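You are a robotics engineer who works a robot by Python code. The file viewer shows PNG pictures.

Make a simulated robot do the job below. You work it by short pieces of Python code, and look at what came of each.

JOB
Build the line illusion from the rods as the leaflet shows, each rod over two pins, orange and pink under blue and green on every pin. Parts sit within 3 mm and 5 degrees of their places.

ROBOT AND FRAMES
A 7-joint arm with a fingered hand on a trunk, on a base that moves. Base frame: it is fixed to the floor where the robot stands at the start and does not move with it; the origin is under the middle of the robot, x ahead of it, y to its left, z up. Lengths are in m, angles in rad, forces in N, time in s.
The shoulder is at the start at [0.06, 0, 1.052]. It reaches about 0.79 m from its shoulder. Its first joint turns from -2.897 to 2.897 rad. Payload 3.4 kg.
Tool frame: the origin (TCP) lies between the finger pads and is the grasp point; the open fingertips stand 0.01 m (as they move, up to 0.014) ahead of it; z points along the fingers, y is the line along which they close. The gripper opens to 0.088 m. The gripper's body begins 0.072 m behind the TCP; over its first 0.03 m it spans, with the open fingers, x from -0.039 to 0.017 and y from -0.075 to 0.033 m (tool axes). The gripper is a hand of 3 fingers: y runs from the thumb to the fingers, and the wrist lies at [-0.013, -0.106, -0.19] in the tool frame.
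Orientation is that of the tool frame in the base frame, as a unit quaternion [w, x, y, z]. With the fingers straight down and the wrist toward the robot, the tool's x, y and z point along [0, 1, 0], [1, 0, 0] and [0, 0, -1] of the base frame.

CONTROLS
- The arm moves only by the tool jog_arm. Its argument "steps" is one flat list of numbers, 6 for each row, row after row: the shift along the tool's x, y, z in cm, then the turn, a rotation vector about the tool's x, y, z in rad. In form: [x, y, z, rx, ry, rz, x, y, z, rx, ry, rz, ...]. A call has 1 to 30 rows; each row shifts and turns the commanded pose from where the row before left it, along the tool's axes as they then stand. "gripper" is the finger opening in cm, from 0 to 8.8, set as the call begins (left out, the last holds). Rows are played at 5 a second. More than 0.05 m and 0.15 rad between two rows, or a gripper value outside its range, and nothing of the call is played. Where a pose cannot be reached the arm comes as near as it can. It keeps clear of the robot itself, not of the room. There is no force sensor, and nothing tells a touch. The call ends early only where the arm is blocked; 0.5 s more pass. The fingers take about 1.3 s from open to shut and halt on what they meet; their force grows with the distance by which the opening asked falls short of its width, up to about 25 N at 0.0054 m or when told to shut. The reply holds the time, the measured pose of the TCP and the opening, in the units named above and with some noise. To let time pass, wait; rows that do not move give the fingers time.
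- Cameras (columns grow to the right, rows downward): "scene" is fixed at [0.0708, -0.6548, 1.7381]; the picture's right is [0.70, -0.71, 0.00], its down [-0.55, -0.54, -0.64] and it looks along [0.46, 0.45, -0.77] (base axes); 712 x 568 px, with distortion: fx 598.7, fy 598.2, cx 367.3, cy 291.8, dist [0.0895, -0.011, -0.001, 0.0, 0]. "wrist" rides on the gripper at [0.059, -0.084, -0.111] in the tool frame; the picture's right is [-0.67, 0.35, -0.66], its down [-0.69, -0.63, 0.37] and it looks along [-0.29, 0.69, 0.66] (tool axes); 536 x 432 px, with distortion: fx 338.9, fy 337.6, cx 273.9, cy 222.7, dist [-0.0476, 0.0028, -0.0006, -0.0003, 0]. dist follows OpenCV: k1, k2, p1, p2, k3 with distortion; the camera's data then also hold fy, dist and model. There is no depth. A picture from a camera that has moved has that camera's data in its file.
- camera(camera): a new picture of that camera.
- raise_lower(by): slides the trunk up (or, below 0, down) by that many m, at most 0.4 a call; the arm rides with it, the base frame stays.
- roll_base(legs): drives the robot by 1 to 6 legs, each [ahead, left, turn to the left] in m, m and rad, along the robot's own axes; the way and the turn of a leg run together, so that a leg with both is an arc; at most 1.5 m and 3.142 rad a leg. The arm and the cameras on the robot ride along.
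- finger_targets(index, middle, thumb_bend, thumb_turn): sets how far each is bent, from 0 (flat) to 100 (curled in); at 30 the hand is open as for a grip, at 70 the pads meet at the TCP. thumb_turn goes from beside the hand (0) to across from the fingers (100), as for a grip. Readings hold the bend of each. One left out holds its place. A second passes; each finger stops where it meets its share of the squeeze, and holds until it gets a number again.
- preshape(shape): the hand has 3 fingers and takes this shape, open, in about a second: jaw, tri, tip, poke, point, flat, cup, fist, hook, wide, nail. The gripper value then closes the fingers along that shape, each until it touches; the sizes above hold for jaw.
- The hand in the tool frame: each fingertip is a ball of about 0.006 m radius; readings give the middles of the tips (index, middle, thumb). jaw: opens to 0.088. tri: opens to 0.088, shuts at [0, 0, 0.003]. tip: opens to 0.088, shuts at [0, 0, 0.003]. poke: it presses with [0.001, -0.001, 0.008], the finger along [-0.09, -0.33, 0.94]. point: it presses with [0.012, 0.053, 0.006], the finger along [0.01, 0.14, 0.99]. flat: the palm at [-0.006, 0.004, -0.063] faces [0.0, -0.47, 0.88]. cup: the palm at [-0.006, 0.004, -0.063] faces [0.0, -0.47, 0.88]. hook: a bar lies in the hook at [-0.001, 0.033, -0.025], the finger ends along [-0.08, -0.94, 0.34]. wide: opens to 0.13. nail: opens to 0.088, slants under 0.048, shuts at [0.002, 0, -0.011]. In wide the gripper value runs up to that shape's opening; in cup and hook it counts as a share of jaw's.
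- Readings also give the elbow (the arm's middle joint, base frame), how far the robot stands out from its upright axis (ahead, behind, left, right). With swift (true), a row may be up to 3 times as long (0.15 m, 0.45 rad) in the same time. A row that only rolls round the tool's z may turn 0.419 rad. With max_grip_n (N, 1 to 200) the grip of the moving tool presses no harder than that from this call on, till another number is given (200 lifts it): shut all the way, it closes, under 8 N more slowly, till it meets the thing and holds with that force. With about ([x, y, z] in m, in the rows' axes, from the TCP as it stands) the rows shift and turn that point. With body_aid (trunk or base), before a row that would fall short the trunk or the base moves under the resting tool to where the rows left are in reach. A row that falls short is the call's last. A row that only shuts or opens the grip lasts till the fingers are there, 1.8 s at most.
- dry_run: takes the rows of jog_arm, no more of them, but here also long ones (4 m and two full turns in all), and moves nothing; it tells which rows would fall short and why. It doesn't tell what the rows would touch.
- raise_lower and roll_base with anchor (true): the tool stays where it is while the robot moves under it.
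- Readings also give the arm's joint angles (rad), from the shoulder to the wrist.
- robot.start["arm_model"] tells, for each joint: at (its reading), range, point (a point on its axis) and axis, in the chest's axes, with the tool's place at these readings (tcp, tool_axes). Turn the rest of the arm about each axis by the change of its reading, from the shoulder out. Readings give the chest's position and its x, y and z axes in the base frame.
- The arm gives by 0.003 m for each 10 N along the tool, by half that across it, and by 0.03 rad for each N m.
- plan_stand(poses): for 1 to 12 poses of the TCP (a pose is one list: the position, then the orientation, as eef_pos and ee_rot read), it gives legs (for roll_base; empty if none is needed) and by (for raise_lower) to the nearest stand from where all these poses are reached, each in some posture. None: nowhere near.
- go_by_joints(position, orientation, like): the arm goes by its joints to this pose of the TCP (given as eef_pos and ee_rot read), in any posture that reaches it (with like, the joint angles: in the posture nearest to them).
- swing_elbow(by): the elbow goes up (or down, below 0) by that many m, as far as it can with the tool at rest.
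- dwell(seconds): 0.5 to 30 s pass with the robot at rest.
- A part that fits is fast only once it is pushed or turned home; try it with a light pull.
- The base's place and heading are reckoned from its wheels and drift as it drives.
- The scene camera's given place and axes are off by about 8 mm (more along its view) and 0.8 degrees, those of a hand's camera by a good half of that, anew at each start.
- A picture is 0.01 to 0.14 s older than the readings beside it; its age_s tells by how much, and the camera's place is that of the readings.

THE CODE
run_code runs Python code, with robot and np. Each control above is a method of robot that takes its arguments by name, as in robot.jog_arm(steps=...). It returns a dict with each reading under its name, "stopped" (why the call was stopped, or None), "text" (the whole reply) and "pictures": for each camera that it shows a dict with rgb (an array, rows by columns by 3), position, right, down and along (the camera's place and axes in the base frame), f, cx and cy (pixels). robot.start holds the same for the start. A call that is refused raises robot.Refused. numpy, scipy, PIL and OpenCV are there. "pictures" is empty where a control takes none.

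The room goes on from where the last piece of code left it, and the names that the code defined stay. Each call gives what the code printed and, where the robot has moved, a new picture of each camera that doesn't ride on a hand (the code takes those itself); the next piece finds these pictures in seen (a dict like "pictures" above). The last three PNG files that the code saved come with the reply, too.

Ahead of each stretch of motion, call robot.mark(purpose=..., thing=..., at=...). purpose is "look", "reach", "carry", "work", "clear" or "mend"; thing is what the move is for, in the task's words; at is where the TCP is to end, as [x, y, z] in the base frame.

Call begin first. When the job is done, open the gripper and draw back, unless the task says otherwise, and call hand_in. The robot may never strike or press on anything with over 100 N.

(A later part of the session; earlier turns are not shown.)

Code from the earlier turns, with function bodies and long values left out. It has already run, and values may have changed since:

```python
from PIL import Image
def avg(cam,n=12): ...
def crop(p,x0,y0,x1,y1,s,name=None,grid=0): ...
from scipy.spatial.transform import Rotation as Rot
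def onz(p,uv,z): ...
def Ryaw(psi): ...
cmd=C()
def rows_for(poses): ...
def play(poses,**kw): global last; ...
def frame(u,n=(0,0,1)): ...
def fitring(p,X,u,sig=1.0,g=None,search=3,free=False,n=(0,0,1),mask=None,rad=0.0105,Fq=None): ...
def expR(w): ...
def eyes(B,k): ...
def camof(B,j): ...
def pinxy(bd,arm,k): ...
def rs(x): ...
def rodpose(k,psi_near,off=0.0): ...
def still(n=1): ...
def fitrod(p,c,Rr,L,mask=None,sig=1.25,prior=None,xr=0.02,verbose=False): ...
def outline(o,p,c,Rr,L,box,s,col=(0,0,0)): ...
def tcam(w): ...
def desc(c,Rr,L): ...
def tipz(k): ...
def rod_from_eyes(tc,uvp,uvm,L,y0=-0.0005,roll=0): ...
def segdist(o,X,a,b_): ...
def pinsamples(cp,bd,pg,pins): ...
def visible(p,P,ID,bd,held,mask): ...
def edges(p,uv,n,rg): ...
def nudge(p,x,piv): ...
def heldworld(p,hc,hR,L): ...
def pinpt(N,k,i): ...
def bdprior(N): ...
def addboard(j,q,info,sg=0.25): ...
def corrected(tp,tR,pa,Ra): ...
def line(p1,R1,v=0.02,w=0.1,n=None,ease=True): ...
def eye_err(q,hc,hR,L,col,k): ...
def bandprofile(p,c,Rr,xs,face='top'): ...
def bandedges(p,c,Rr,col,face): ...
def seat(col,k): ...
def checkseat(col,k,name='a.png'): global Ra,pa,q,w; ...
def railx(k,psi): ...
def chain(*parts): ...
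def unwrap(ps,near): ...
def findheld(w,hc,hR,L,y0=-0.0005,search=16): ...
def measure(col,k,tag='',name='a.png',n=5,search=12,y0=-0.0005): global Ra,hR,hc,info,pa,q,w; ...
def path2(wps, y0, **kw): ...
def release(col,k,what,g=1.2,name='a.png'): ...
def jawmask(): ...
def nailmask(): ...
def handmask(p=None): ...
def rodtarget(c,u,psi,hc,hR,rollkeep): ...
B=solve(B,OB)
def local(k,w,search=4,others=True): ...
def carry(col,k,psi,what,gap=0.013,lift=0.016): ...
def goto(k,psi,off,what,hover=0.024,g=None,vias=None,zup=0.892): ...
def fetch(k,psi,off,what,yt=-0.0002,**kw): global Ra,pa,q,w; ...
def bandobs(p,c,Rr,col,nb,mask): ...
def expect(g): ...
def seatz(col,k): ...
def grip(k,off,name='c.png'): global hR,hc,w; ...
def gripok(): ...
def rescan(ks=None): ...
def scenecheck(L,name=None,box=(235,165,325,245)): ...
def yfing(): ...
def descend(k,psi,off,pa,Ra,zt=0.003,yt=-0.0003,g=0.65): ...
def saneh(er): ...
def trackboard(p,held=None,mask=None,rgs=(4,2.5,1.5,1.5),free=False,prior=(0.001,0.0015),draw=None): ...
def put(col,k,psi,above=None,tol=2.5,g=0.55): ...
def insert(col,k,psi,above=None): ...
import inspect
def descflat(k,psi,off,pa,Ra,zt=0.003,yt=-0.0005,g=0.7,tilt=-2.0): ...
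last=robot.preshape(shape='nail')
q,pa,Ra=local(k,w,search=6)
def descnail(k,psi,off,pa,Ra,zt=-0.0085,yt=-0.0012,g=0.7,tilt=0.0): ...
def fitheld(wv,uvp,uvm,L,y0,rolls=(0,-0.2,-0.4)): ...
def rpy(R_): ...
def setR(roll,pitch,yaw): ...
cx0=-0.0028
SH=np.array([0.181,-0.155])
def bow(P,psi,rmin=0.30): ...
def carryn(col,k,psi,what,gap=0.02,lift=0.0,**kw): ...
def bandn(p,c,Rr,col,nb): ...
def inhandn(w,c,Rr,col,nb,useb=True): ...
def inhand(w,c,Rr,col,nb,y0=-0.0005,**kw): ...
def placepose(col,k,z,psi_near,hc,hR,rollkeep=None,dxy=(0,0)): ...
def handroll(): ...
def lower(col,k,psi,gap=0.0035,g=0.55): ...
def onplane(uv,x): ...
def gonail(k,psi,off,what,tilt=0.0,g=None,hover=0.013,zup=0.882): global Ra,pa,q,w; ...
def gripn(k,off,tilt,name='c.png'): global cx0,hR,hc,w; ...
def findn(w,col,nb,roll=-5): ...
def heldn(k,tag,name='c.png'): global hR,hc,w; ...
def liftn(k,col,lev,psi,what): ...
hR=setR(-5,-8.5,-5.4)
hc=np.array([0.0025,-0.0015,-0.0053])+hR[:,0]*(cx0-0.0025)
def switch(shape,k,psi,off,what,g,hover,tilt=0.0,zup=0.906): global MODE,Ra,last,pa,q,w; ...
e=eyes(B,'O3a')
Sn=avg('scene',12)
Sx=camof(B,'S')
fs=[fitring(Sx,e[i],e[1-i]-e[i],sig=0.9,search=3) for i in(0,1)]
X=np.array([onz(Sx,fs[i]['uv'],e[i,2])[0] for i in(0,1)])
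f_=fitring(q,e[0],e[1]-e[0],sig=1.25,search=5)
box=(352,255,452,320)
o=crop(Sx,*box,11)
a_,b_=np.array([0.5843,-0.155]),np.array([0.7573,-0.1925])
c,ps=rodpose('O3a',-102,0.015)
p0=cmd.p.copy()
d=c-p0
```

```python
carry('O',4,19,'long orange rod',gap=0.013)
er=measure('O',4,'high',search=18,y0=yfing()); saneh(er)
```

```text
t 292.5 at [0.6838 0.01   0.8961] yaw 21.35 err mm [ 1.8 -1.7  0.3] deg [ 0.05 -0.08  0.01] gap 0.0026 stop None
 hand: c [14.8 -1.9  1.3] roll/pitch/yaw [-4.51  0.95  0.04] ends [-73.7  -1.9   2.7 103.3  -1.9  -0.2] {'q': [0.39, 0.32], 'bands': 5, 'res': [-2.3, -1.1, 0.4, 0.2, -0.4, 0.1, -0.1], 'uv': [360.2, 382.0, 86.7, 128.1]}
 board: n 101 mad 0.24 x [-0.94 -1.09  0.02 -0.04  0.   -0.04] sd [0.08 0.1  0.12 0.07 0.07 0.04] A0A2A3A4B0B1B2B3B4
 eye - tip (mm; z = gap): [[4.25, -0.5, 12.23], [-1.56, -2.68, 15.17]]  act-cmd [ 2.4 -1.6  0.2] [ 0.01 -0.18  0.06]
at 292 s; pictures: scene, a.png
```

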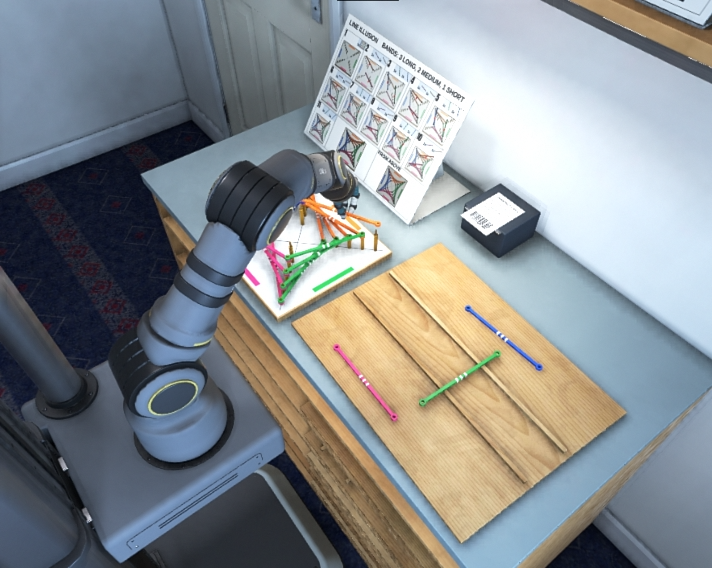

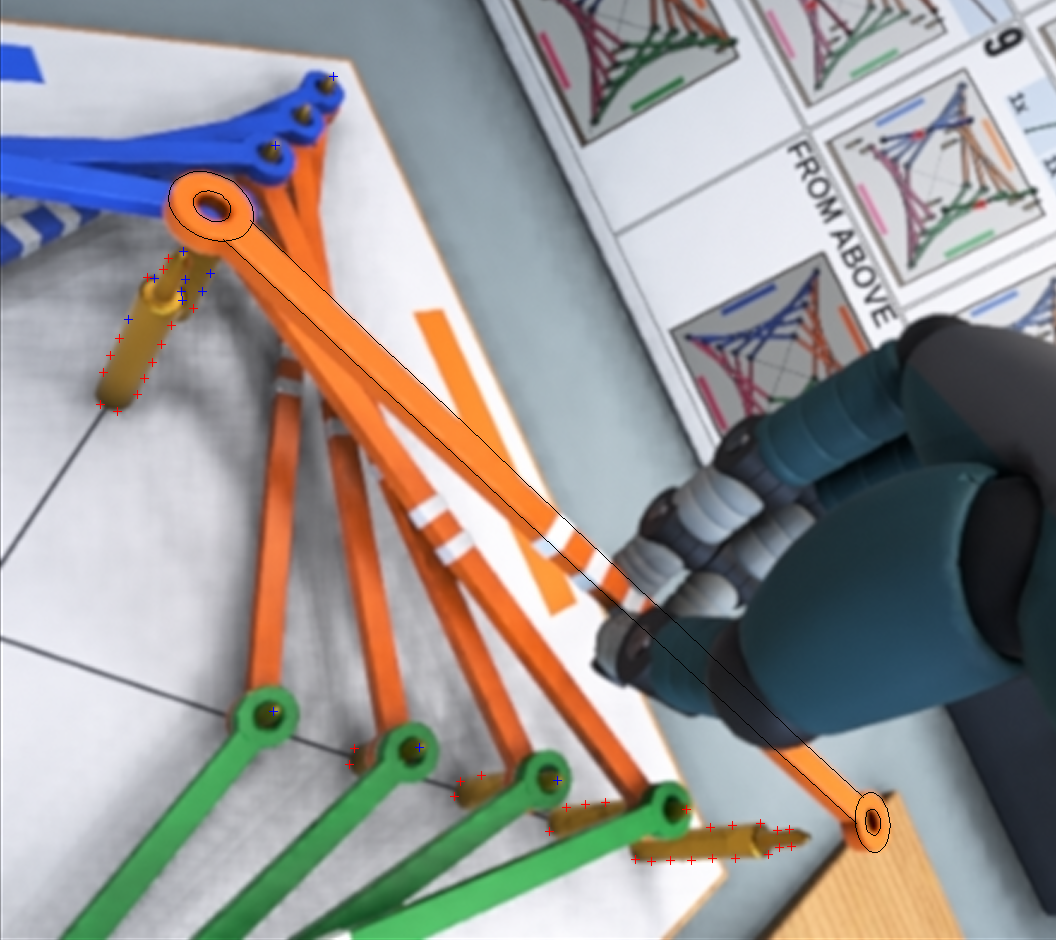

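```python
ok=put('O',4,19,g=0.7); print(ok)
```

```text
t 293.3 at [0.6824 0.0114 0.8855] yaw 19.38 err mm [ 1.9 -1.4 -0.3] deg [ 0.24  0.24 -0.01] gap 0.0026 stop None
 hand: c [14.6 -1.7  1.7] roll/pitch/yaw [-0.31  0.8   0.1 ] ends [-73.9  -1.8   2.9 103.2  -1.5   0.5] {'q': [0.4, 0.38], 'bands': 5, 'res': [2.3, -0.9, 0.5, 0.2, -0.6, -0.1, -0.2], 'uv': [360.2, 382.1, 87.3, 129.0]}
 board: n 84 mad 0.26 x [-0.14  0.77  0.96  0.03  0.08  0.01] sd [0.07 0.09 0.11 0.07 0.07 0.04] A0A1A2A3A4B0B1B2B3B4
 eye - tip (mm; z = gap): [[0.22, -0.5, 2.94], [0.61, -0.36, 3.13]]  act-cmd [ 2.2 -1.6  0.2] [ 0.11  0.24 -0.03]
[[0.0052, 0.0048, 0.0032], [-0.0105, 0.0062, 0.0033], [-0.0003, -0.0078, 0.0019]]
t 294.2 at [0.683  0.0117 0.874 ] yaw 19.38 err mm [ 2.7 -1.4  0. ] deg [ 0.31  0.34 -0.1 ] gap 0.0026 stop None
 hand: c [14.7 -1.4  0.6] roll/pitch/yaw [1.14 4.43 0.34] ends [-73.6  -2.    7.4 102.9  -0.8  -6.3] {'q': [0.4, 0.38], 'bands': 5, 'res': [-0.0, -1.0, 0.7, 0.5, -0.7, 0.2, -0.8], 'uv': [353.1, 382.6, 94.2, 118.5]}
 board: n 75 mad 0.31 x [ 0.35 -0.47  0.05 -0.09  0.08  0.02] sd [0.07 0.08 0.1  0.06 0.08 0.04] A0A1A2A3A4B0B1B2B3B4
 eye - tip (mm; z = gap): [[-0.1, 0.08, -12.5], [1.09, 0.14, -1.46]]  act-cmd [ 2.3 -1.5  0.9] [ 0.    0.19 -0.05]
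False
at 294 s; pictures: scene, b.png, a.png
```

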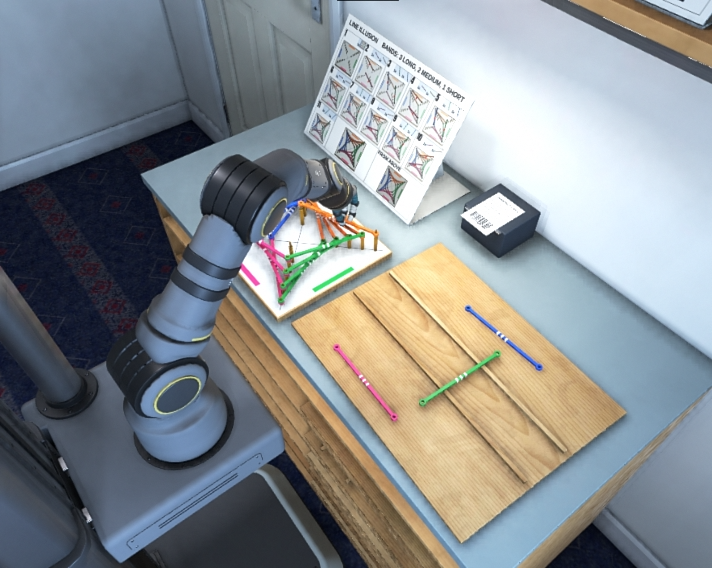

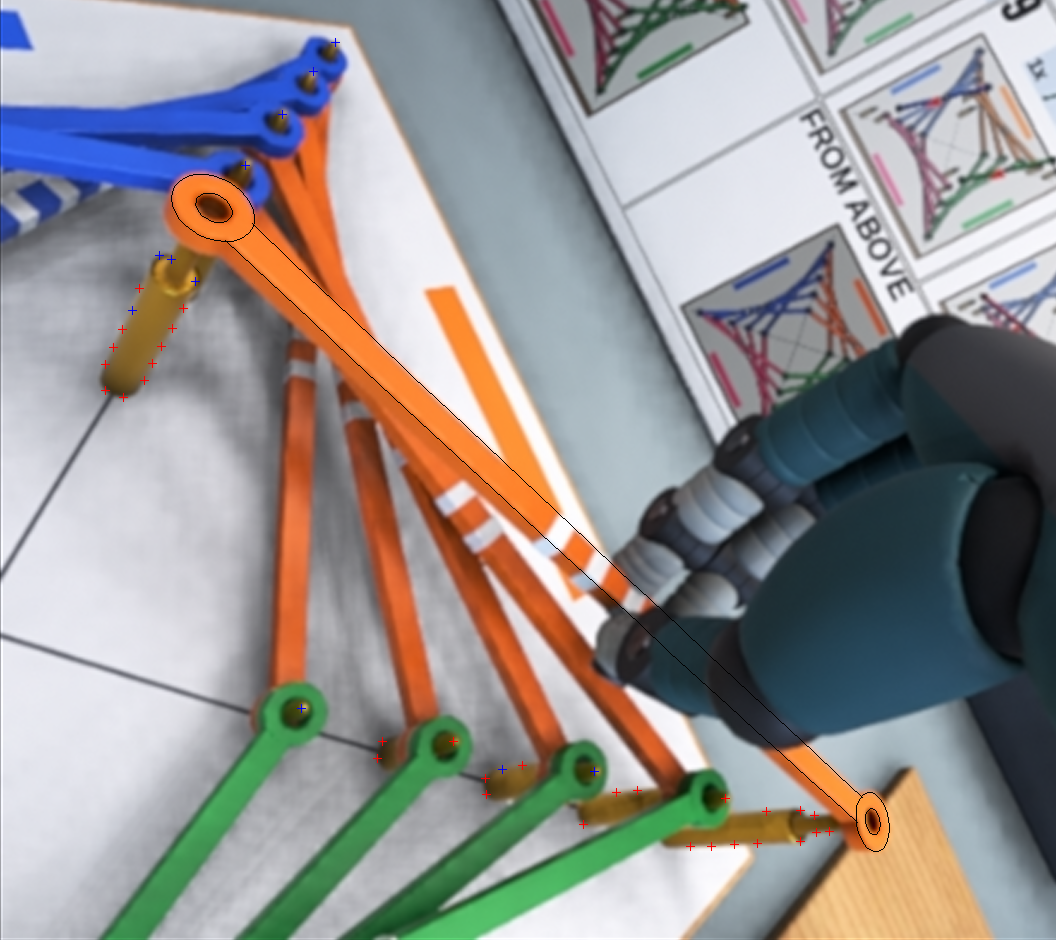

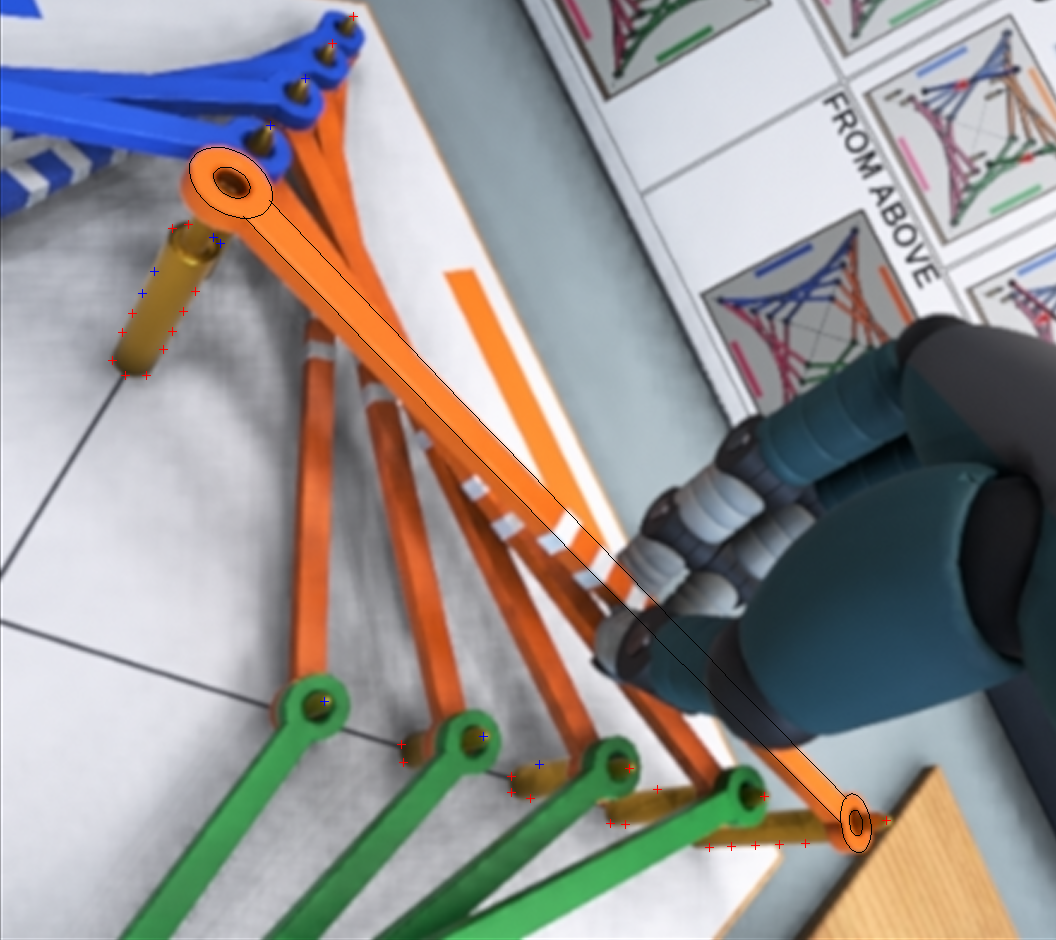

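```python
piv=np.r_[pinxy(B['bd'],'B',4),seatz('O',4)]-(pa-cmd.p); ax=Ryaw(19.3)[:,1]
def about(piv,Rw): return (piv+Rw@(cmd.p-piv),Rw@cmd.R)
Rz=expR([0,0,0.008]); sgn=-np.sign(np.cross(ax,Ryaw(19.3)[:,0])[2])
ps_=[about(piv,Rz),about(piv,expR(sgn*ax*np.radians(1.0))@Rz),about(piv,expR(sgn*ax*np.radians(2.0))@Rz)]
print([(p_-cmd.p).round(4) for p_,_ in ps_])
play(ps_); er=measure('O',4,'in2',search=10,y0=yfing())
```

```text
[array([-0.0006, -0.0002,  0.    ]), array([-0.0006, -0.0001, -0.0013]), array([-0.0006,  0.    , -0.0026])]
t 295.3 at [0.6819 0.0099 0.8719] yaw 19.79 err mm [ 2.3 -3.2  0.5] deg [-0.02  0.04 -0.14] gap 0.0027 stop None
 hand: c [14.7 -1.2  1.3] roll/pitch/yaw [-3.95  1.69  0.6 ] ends [-73.8  -2.    3.9 103.2  -0.4  -1.4] {'q': [0.47, 0.45], 'bands': 5, 'res': [-0.2, -0.7, 0.3, 0.7, -0.4, 0.0, -0.8], 'uv': [358.5, 382.4, 90.7, 124.8]}
 board: n 70 mad 0.19 x [-0.12  0.11 -0.43 -0.04  0.09 -0.04] sd [0.07 0.08 0.11 0.07 0.07 0.04] A0A1A2A3A4B0B1B2B3B4
 eye - tip (mm; z = gap): [[-0.31, -0.65, -9.05], [0.31, -0.47, -13.02]]  act-cmd [ 2.3 -2.3  0.6] [-0.12  0.12 -0.21]
at 295 s; pictures: scene, a.png
```

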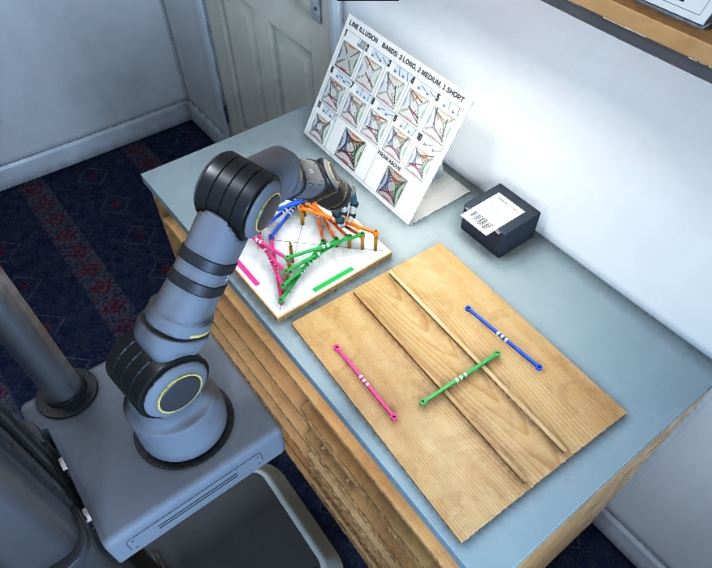

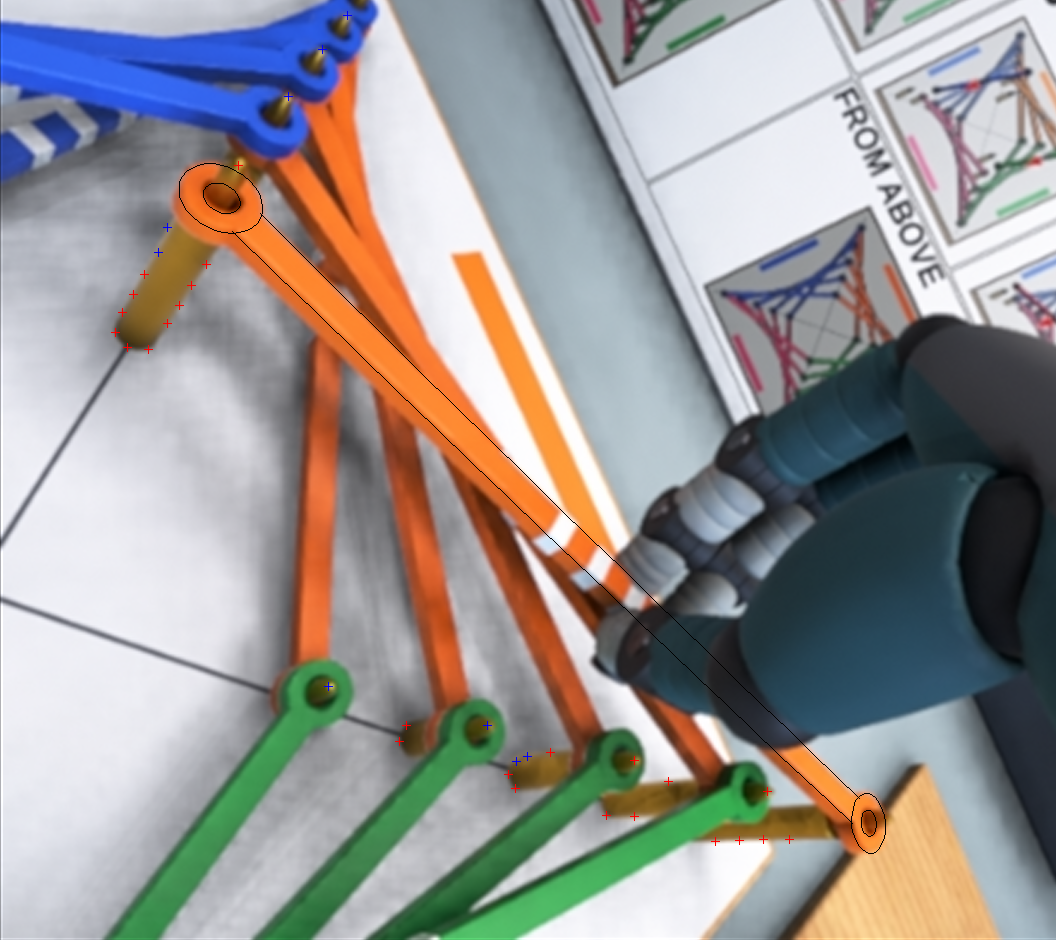

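```python
release('O',4,'long orange rod',name='b.png'); rescan()
```

```text
t 296.6 at [0.6818 0.0099 0.8719] yaw 19.72 err mm [ 2.2 -3.2  0.5] deg [ 0.04  0.13 -0.21] gap 0.0108 stop None
 seat: eye offsets across the sight, mm [([0.2, 0.5], 0.45), ([1.0, 0.6], 0.47)] board n 73 mad 0.25
G3a 0.4; P3b 0.3; B3a 0.2;
at 297 s; pictures: scene, b.png
```

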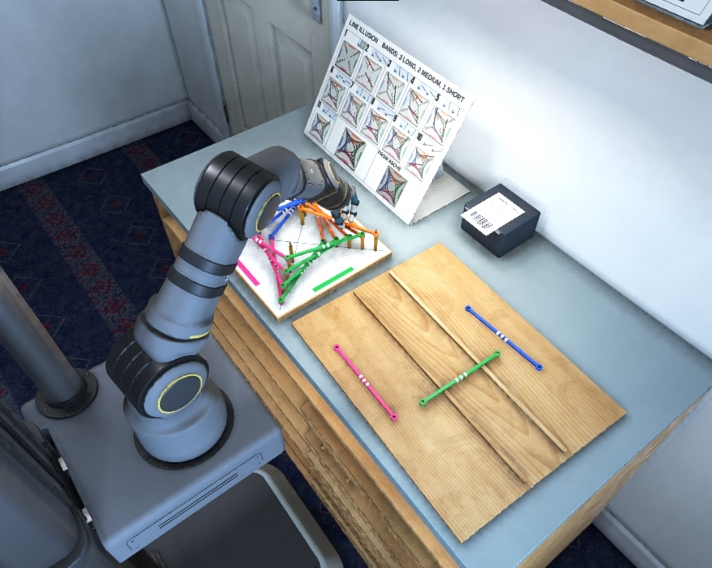

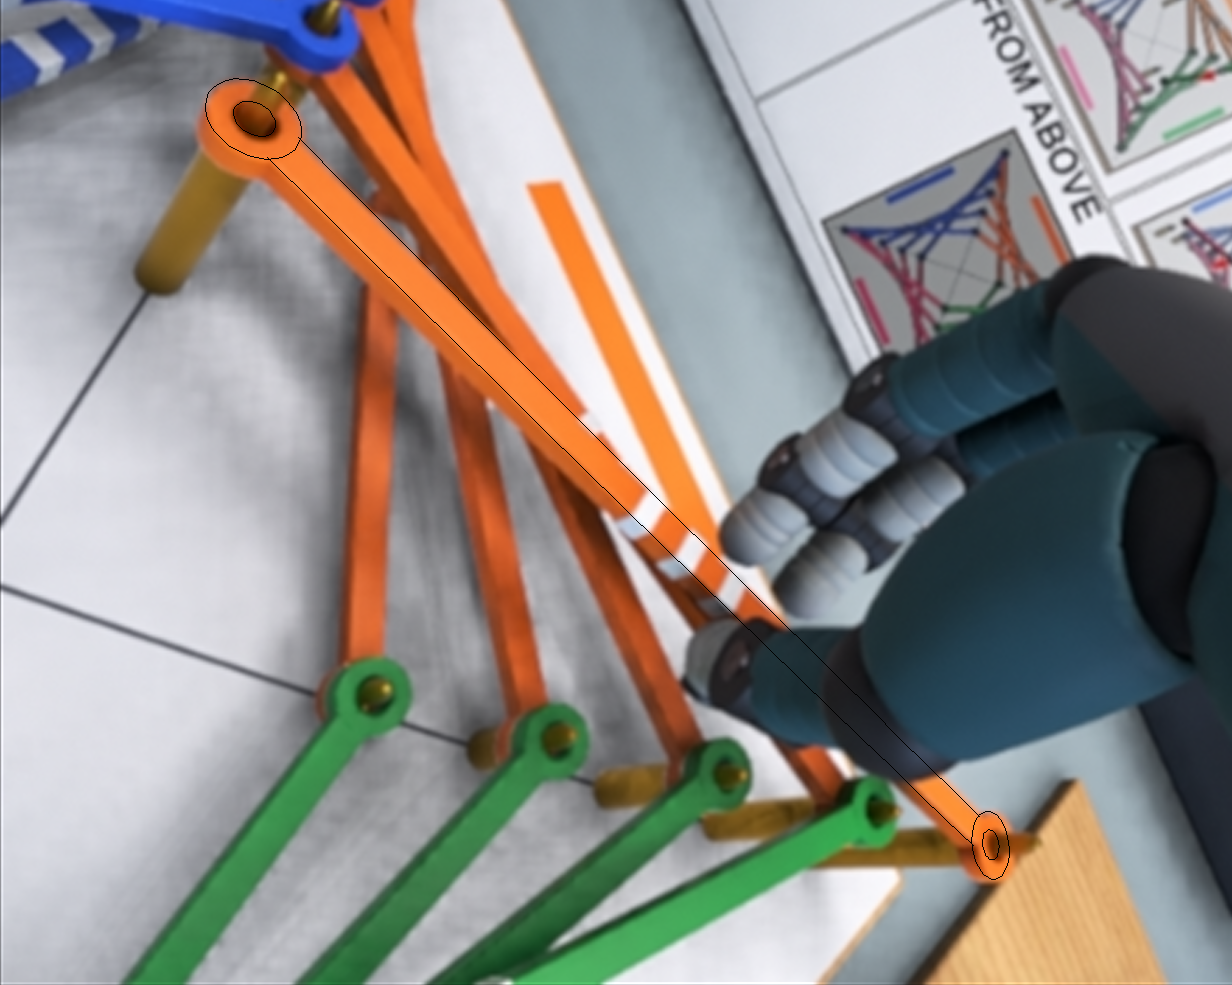

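```python
def tryit(poses):
    return robot.dry_run(steps=rows_for(poses))['text'].split('\nfingertips')[0]
for off in(-0.005,0.006):
  for tilt,pit in((0,0),(6.5,0),(6.5,8),(6.5,-8),(12,-8),(12,0),(12,8)):
    c,ps=rodpose('P3b',-9,off); R_=Ryaw(ps)@expR([np.radians(tilt),np.radians(pit),0]); p_=c-R_@[0,-0.001,-0.008]; wr=p_+R_@[-0.013,-0.106,-0.19]
    print(off,tilt,pit,'wrist dist %.3f'%np.linalg.norm(wr-[0.181,-0.155,1.052]),tryit([(np.array([0.6,-0.2,0.9]),Ryaw(0)),(p_+[0,0,0.03],R_),(p_,R_)])[:330])
print(np.degrees(Rot.from_matrix(Ryaw(0).T@placepose('O',3,0.87,7,np.zeros(3),setR(0,-8,0))[1]).as_rotvec()))
print([(j['range']) for j in robot.start['arm_model']['joints']] if 'joints' in robot.start['arm_model'] else robot.start['arm_model'])
```

```text
-0.005 0 0 wrist dist 0.213 would fall short: row 2, 3 (row 2: joint 4 at its end (1 is at the shoulder); short by 0.039 m and 0.035 rad; the last pose is in reach with the trunk moved by 0.05 m; with body_aid the robot looks for a place from which the rows are in reach)
-0.005 6.5 0 wrist dist 0.230 would fall short: row 2 (row 2: joint 4 at its end (1 is at the shoulder); short by 0.009 m and 0.017 rad; another posture of the arm reaches the last pose; with body_aid the robot looks for a place from which the rows are in reach)
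-0.005 6.5 8 wrist dist 0.240 every row is in reach
-0.005 6.5 -8 wrist dist 0.223 would fall short: row 2, 3 (row 2: joint 4 at its end (1 is at the shoulder); short by 0.02 m and 0.035 rad; the last pose is in reach with the trunk moved by 0.05 m; with body_aid the robot looks for a place from which the rows are in reach)
-0.005 12 -8 wrist dist 0.240 every row is in reach
-0.005 12 0 wrist dist 0.246 every row is in reach
-0.005 12 8 wrist dist 0.255 every row is in reach
0.006 0 0 wrist dist 0.217 would fall short: row 2, 3 (row 2: joint 4 at its end (1 is at the shoulder); short by 0.037 m and 0.035 rad; the last pose is in reach with the trunk moved by 0.05 m; with body_aid the robot looks for a place from which the rows are in reach)
0.006 6.5 0 wrist dist 0.233 every row is in reach
0.006 6.5 8 wrist dist 0.244 every row is in reach
0.006 6.5 -8 wrist dist 0.226 would fall short: row 2, 3 (row 2: joint 4 at its end (1 is at the shoulder); short by 0.017 m and 0.017 rad; the last pose is in reach with the trunk moved by 0.05 m; with body_aid the robot looks for a place from which the rows are in reach)
0.006 12 -8 wrist dist 0.242 every row is in reach
0.006 12 0 wrist dist 0.249 every row is in reach
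0.006 12 8 wrist dist 0.260 every row is in reach
[ 0.4791  7.9904 -6.8521]
{'at': [1.63136, 0.00471, -0.01571, 1.64043, 0.64385, 1.55718, -1.67639], 'range': [[-2.86234, 2.86234], [-1.46608, 2.05949], [-2.56563, 2.56563], [0.03491, 2.56563], [-2.86234, 2.86234], [-2.00713, 2.00713], [-3.00197, 3.00197]], 'point': [[0.0608, -0.0001, -0.1532], [0.061, -0.0001, 0.0003], [0.061, -0.0004, 0.0784], [0.0585, -0.0355, 0.2605], [0.0508, -0.1368, 0.2873], [0.0348, -0.3469, 0.2716], [0.0768, -0.3469, 0.2157]], 'axis': [[-0.0009, 0.0001, -1.0], [0.9982, -0.0605, -0.0009], [0.0006, -0.0048, 1.0], [0.9971, -0.0761, -0.001], [-0.076, -0.9943, -0.0742], [0.7947, -0.1053, 0.5978], [0.6011, 0.0, -0.7992]], 'slides': [False, False, False, False, False, False, False], 'tcp': [0.1405, -0.3342, 0.0817], 'tool_axes': [[0.0, 1.0, 0.0], [1.0, 0.0, -0.0009], [-0.0009, 0.0, -1.0]]}
at 297 s; pictures: scene
```

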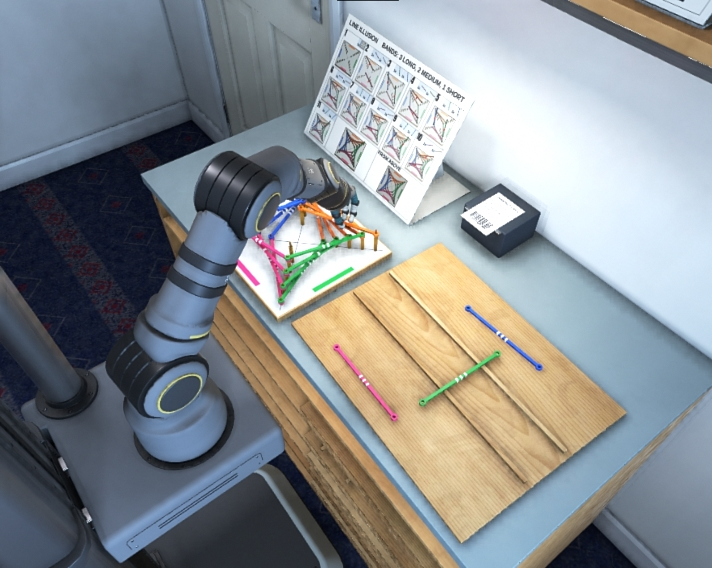

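```python
PIT=0.0
def lean(tilt): return expR([np.radians(tilt),np.radians(PIT),0])
def bow(P,psi,rmin=None):
    P=np.array(P,float); wr=(P+Ryaw(psi)@[-0.013,-0.106,-0.19])[:2]; d=wr-SH; r=np.linalg.norm(d); rmin=rmin or RMIN
    if r<rmin: P[:2]+=d/r*(rmin-r)
    return P
exec(inspect.getsource(switch).replace("expR([np.radians(tilt),0,0])","lean(tilt)").replace("ps_[1::2]+ps_[-1:]","ps_[:30] if len(ps_)<=30 else ps_[1::2]+ps_[-1:]"))
exec(inspect.getsource(descnail).replace("expR([np.radians(tilt),0,0])","lean(tilt)"))
exec(inspect.getsource(gripn).replace("setR(-tilt,0,0)","setR(-tilt,-PIT,0)"))
RMIN=0.25; PIT=8.0; k='P3b'; off=-0.0045
switch('nail',k,-9,off,'long pink rod',1.3,0.013,tilt=7.5)
```

```text
t 297.6 at [0.6809 0.0116 0.9069] yaw 19.78 err mm [ 1.3 -1.5  0.9] deg [ 0.04  0.13 -0.14] gap 0.0115 stop None
t 302.2 at [ 0.4666 -0.2611  0.8253] yaw -8.87 err mm [ 2.  -0.7  1.5] deg [-0.16 -0.15  0.01] gap 0.0141 stop None
 local: [(('P3b', 0), [0.0, 0.0]), (('P3b', 1), [0.0, 0.0])] 2 rod in tool [ 82.8   0.5  26.1 -92.6  -1.2   1.8] act-cmd [ 1.9 -1.9  1.3]
[[0.0031, 0.0134, -0.0093], [-0.008, -0.0041, -0.0391], [0.0027, -0.0138, -0.0127]]
at 302 s; pictures: scene, c.png
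```

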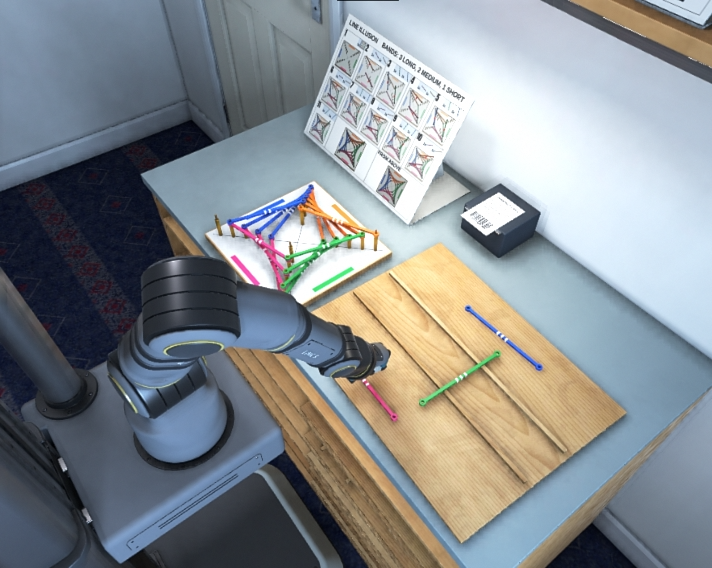

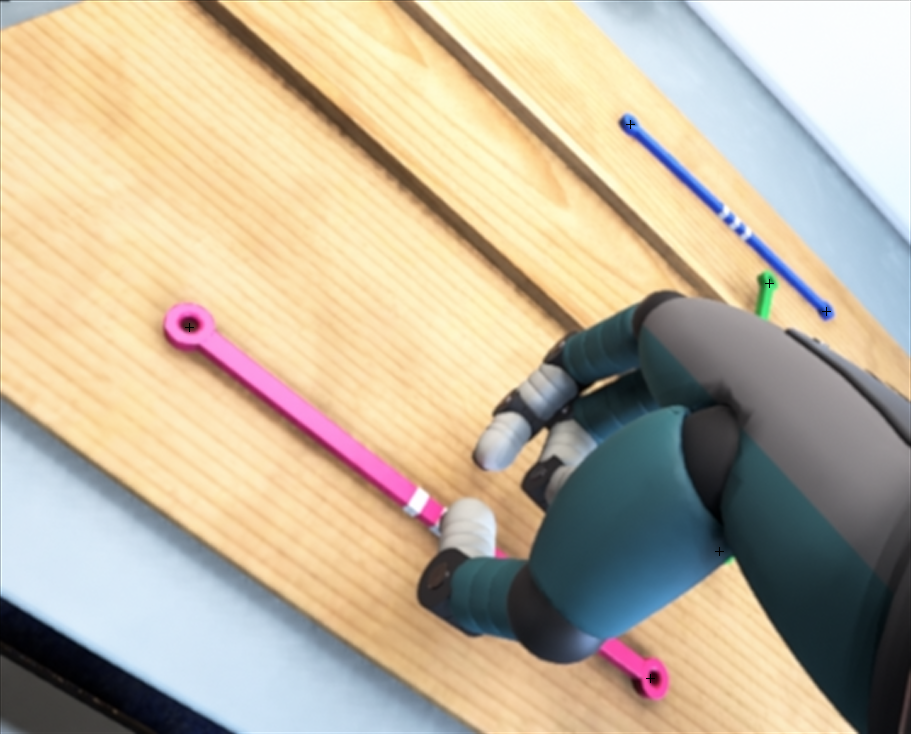

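```python
descnail(k,-9,off,pa,Ra,zt=-0.0086,yt=-0.0012,tilt=7.5,g=0.7)
play(still(1),gripper=0,max_grip_n=5); gripn(k,off,7.5,name='b.png')
P_=hc+hR[:,0]*(0.0025-hc[0]); print(P_)
assert abs(P_[2]+0.0070)<0.0015 and abs(P_[1]+0.0012)<0.002
liftn(k,'P',4,19,'long pink rod')
```

```text
t 303.5 at [ 0.4672 -0.2584  0.8031] yaw -8.89 err mm [ 4.  -0.7  1.9] deg [-0.18 -0.48 -0.03] gap 0.0146 stop None
t 305.0 at [ 0.4667 -0.2585  0.8028] yaw -8.88 err mm [ 3.5 -0.8  1.6] deg [-0.09 -0.4  -0.03] gap 0.0035 stop None
 grip: c [-4.8 -1.7 -8.2] roll/pitch/yaw [-6.13 -7.95  0.4 ] ends [-92.5  -3.  -20.4  82.9  -0.4   4. ] [(0, 0.24), (1, 0.27)] free fit [-5.3 -2.5 -9.2] bands [-0.29, -0.32, -0.26] [[0.003, 0.006, -0.0116], [-0.0066, -0.0029, -0.0441], [0.0017, -0.0098, -0.0119]]
[ 0.0024 -0.0016 -0.0072]
t 306.3 at [ 0.4659 -0.2585  0.8344] yaw -8.87 err mm [ 2.7 -0.8  1.2] deg [-0.08 -0.24 -0.01] gap 0.0024 stop None
 coarse 0.51 (np.float64(-11.0), np.float64(1.0))
 lift: c [-4.6 -2.  -6.9] roll/pitch/yaw [-14.86 -12.17  -0.45] ends [-91.2  -3.8 -25.4  81.9  -0.3  11.7] [-15.  -12.1   1.1] {'q': [0.21, 0.22], 'bands': 3, 'res': [0.3, -0.0, 1.4, -0.2, 0.1, -0.1], 'uv': [426.8, 400.0, 122.3, 179.8]} [[0.003, 0.006, -0.0116], [-0.0075, -0.0025, -0.0452], [0.0025, -0.0095, -0.0113]]
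at 306 s; pictures: scene, b.png, c.png
```

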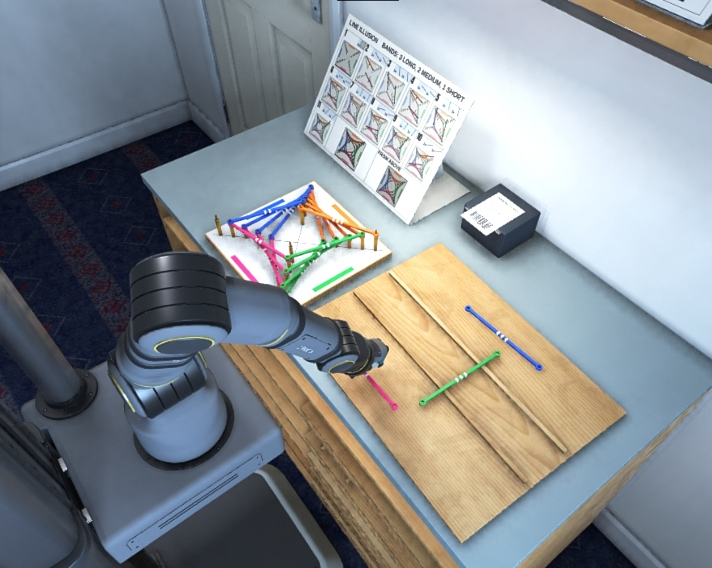

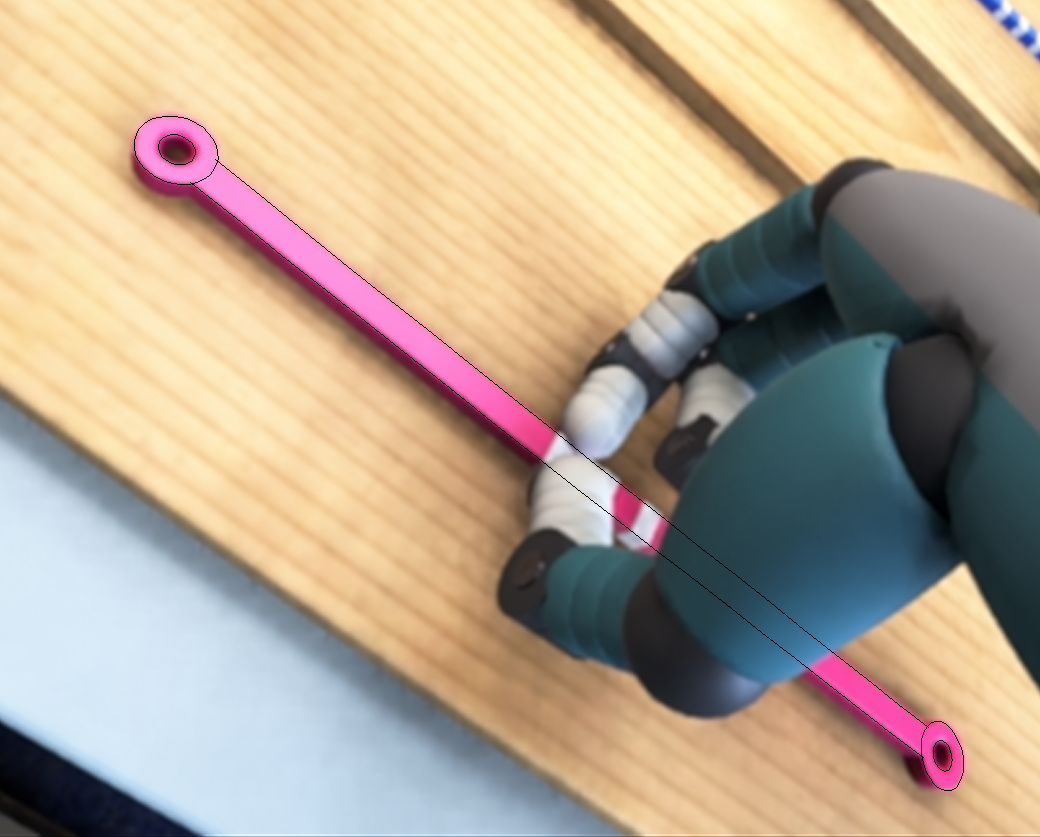

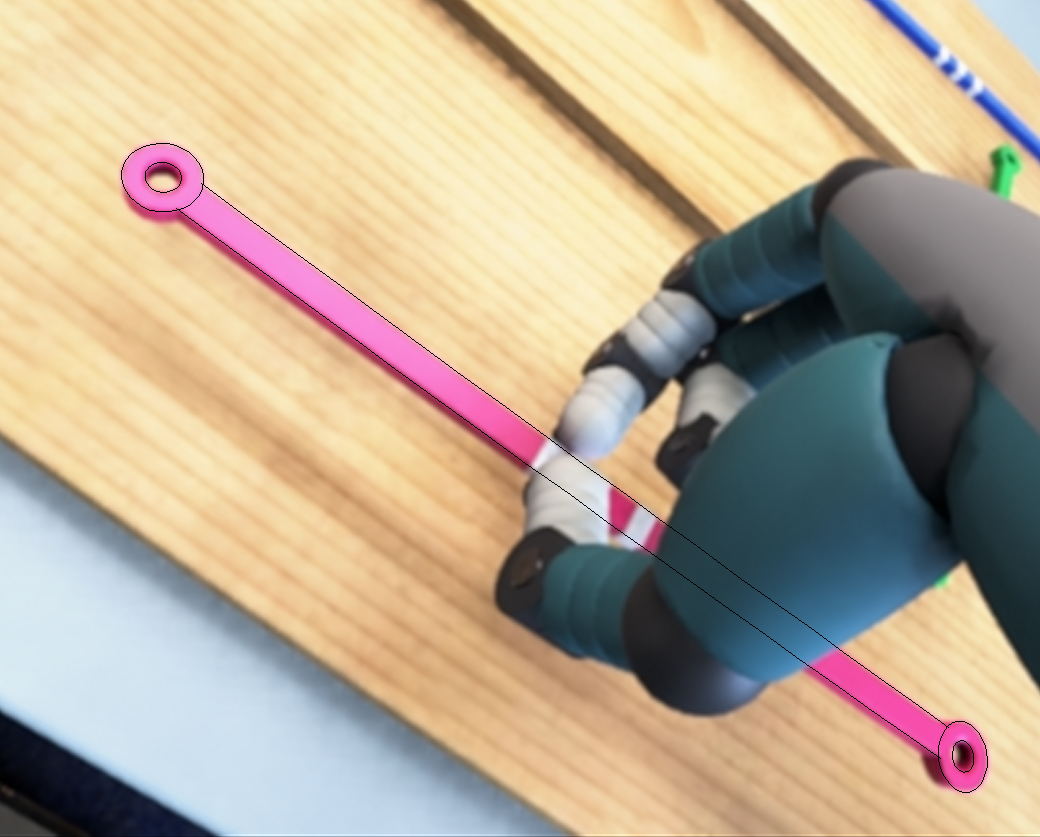

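```python
hR=setR(-15,-13,1.5); hc=np.array([0.0025,-0.0018,-0.0053])+hR[:,0]*(cx0-0.0025)
RMIN=0.225
carryn('P',4,19,'long pink rod',gap=0.015,max_grip_n=5)
heldn(k,'high',name='b.png'); er=measure('P',4,'high',search=0,y0=yfing())
```

```text
t 310.2 at [0.53   0.1296 0.8905] yaw 20.56 err mm [2.7 0.5 0.4] deg [ 0.04 -0.18 -0.31] gap 0.0011 stop None
 coarse 0.98 (np.float64(-16.0), np.float64(-1.25))
 high: c [-4.6 -2.  -7.2] roll/pitch/yaw [-16.06 -15.48  -4.08] ends [-89.7   0.8 -31.4  80.5  -4.8  16.9] [-15.9 -15.8  -1.9] {'q': [0.5, 0.29], 'bands': 3, 'res': [0.4, -0.0, 1.5, -1.0, 0.6, 0.1], 'uv': [437.1, 388.9, 113.7, 193.5]} [[0.0044, 0.0051, -0.0118], [-0.0071, -0.0023, -0.0479], [0.0025, -0.0095, -0.0113]]
 hand: c [-4.6 -2.  -7.2] roll/pitch/yaw [-15.88 -15.5   -4.06] ends [-89.7   0.9 -31.4  80.5  -4.8  17. ] {'q': [0.49, 0.29], 'bands': 3, 'res': [0.3, -0.0, 1.5, -1.0, 0.6, 0.1], 'uv': [437.1, 388.9, 113.7, 193.6]}
 board: n 90 mad 0.16 x [ 0.41  0.5  -0.03  0.03 -0.03  0.03] sd [0.07 0.11 0.14 0.07 0.06 0.03] A0A1B1C4D1D3D4
 eye - tip (mm; z = gap): [[7.69, 1.94, 19.01], [-2.13, -2.0, 11.55]]  act-cmd [ 2.8  0.  -0. ] [-0.13 -0.25 -0.34]
at 310 s; pictures: scene, b.png, a.png
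```

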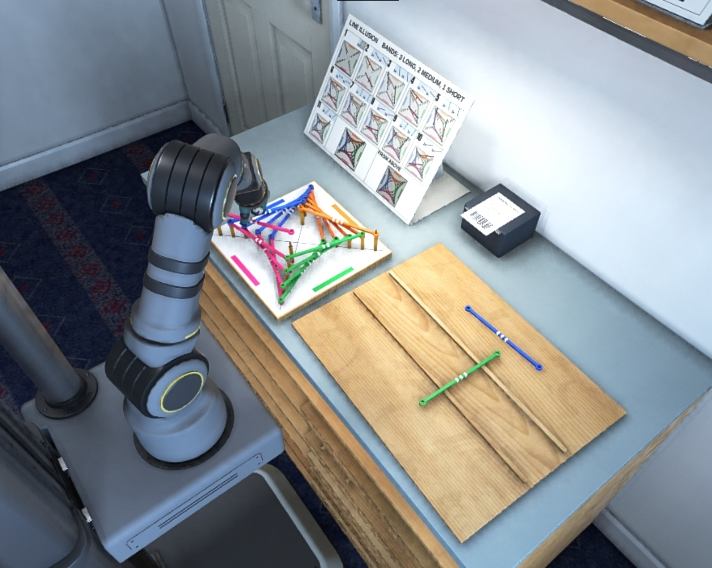

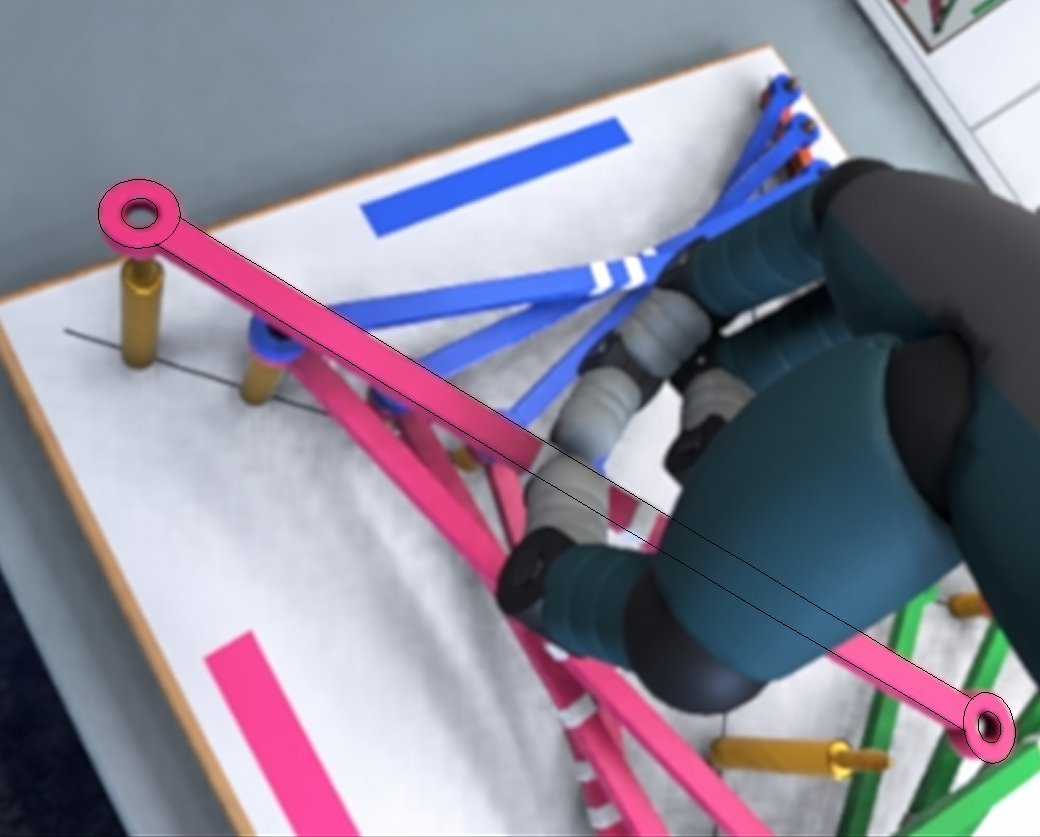

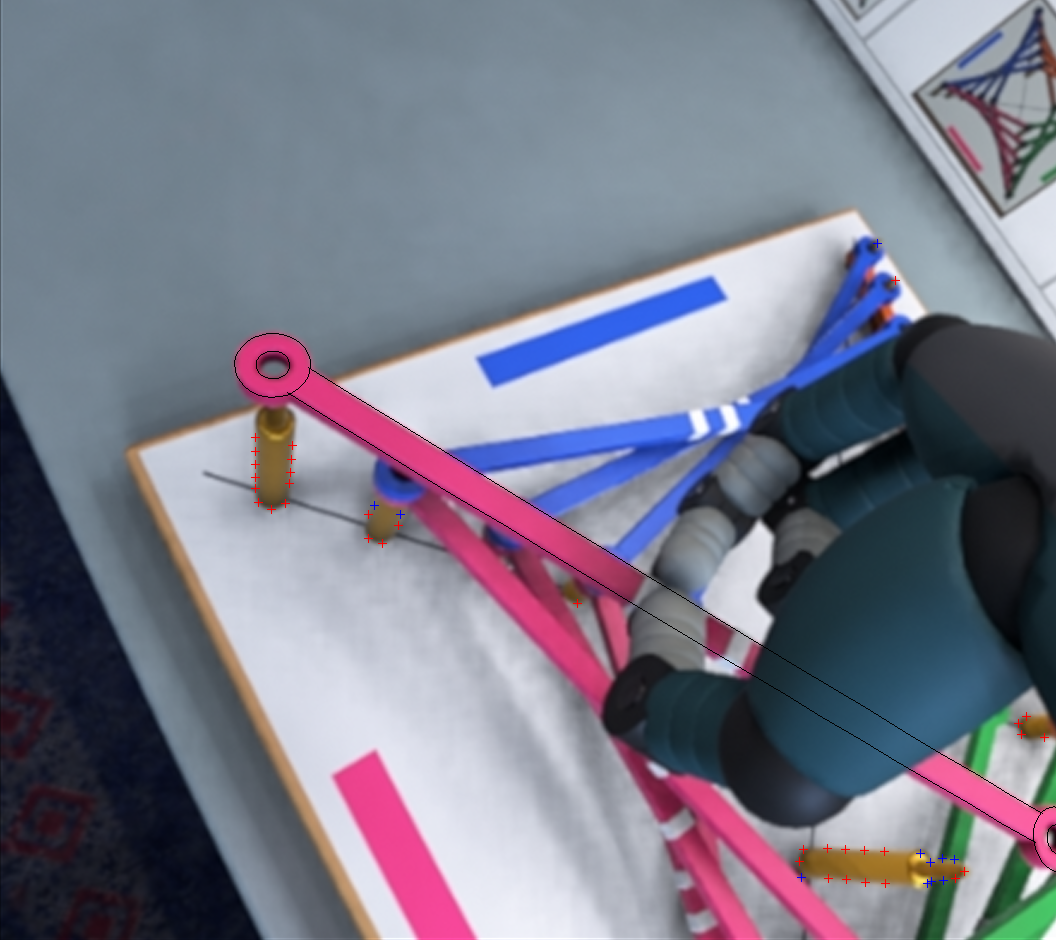

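```python
tp,tR=placepose('P',4,seatz('P',4)+0.002,19,hc,hR); print(tryit([(tp,tR)]))
lower('P',4,19,gap=0.004,g=0.7)
er=measure('P',4,'low',search=8,y0=yfing()); print(last['fingertips'])
scenecheck(B['L'][2],'b.png',box=(205,190,305,270))
```

```text
every row is in reach
t 311.0 at [0.5277 0.1282 0.8793] yaw 17.53 err mm [ 2.6 -1.3  0.4] deg [-0.13 -0.04 -0.25] gap 0.0011 stop None
 hand: c [-4.6 -2.  -7.2] roll/pitch/yaw [-14.22 -15.54  -3.84] ends [-89.7   0.8 -31.4  80.5  -4.9  17. ] {'q': [0.41, 0.32], 'bands': 3, 'res': [0.4, -0.1, 1.5, -1.0, 0.5, 0.2], 'uv': [437.1, 388.9, 113.6, 193.6]}
 board: n 72 mad 0.17 x [ 0.45 -0.79  1.14 -0.01  0.02  0.08] sd [0.06 0.11 0.24 0.08 0.07 0.04] A1A2C4D1D2D3D4
 eye - tip (mm; z = gap): [[0.28, -1.65, 4.43], [-0.44, -1.89, 4.33]]  act-cmd [ 2.2 -1.9  0.5] [-0.14 -0.14 -0.03]
[[0.0044, 0.0051, -0.0118], [-0.0071, -0.0023, -0.0479], [0.0025, -0.0095, -0.0113]]
  scene eye 0 [-0.5  1. ] 0.38
  scene eye 1 [7.8 4.6] 0.74
at 311 s; pictures: scene, a.png, b.png
```

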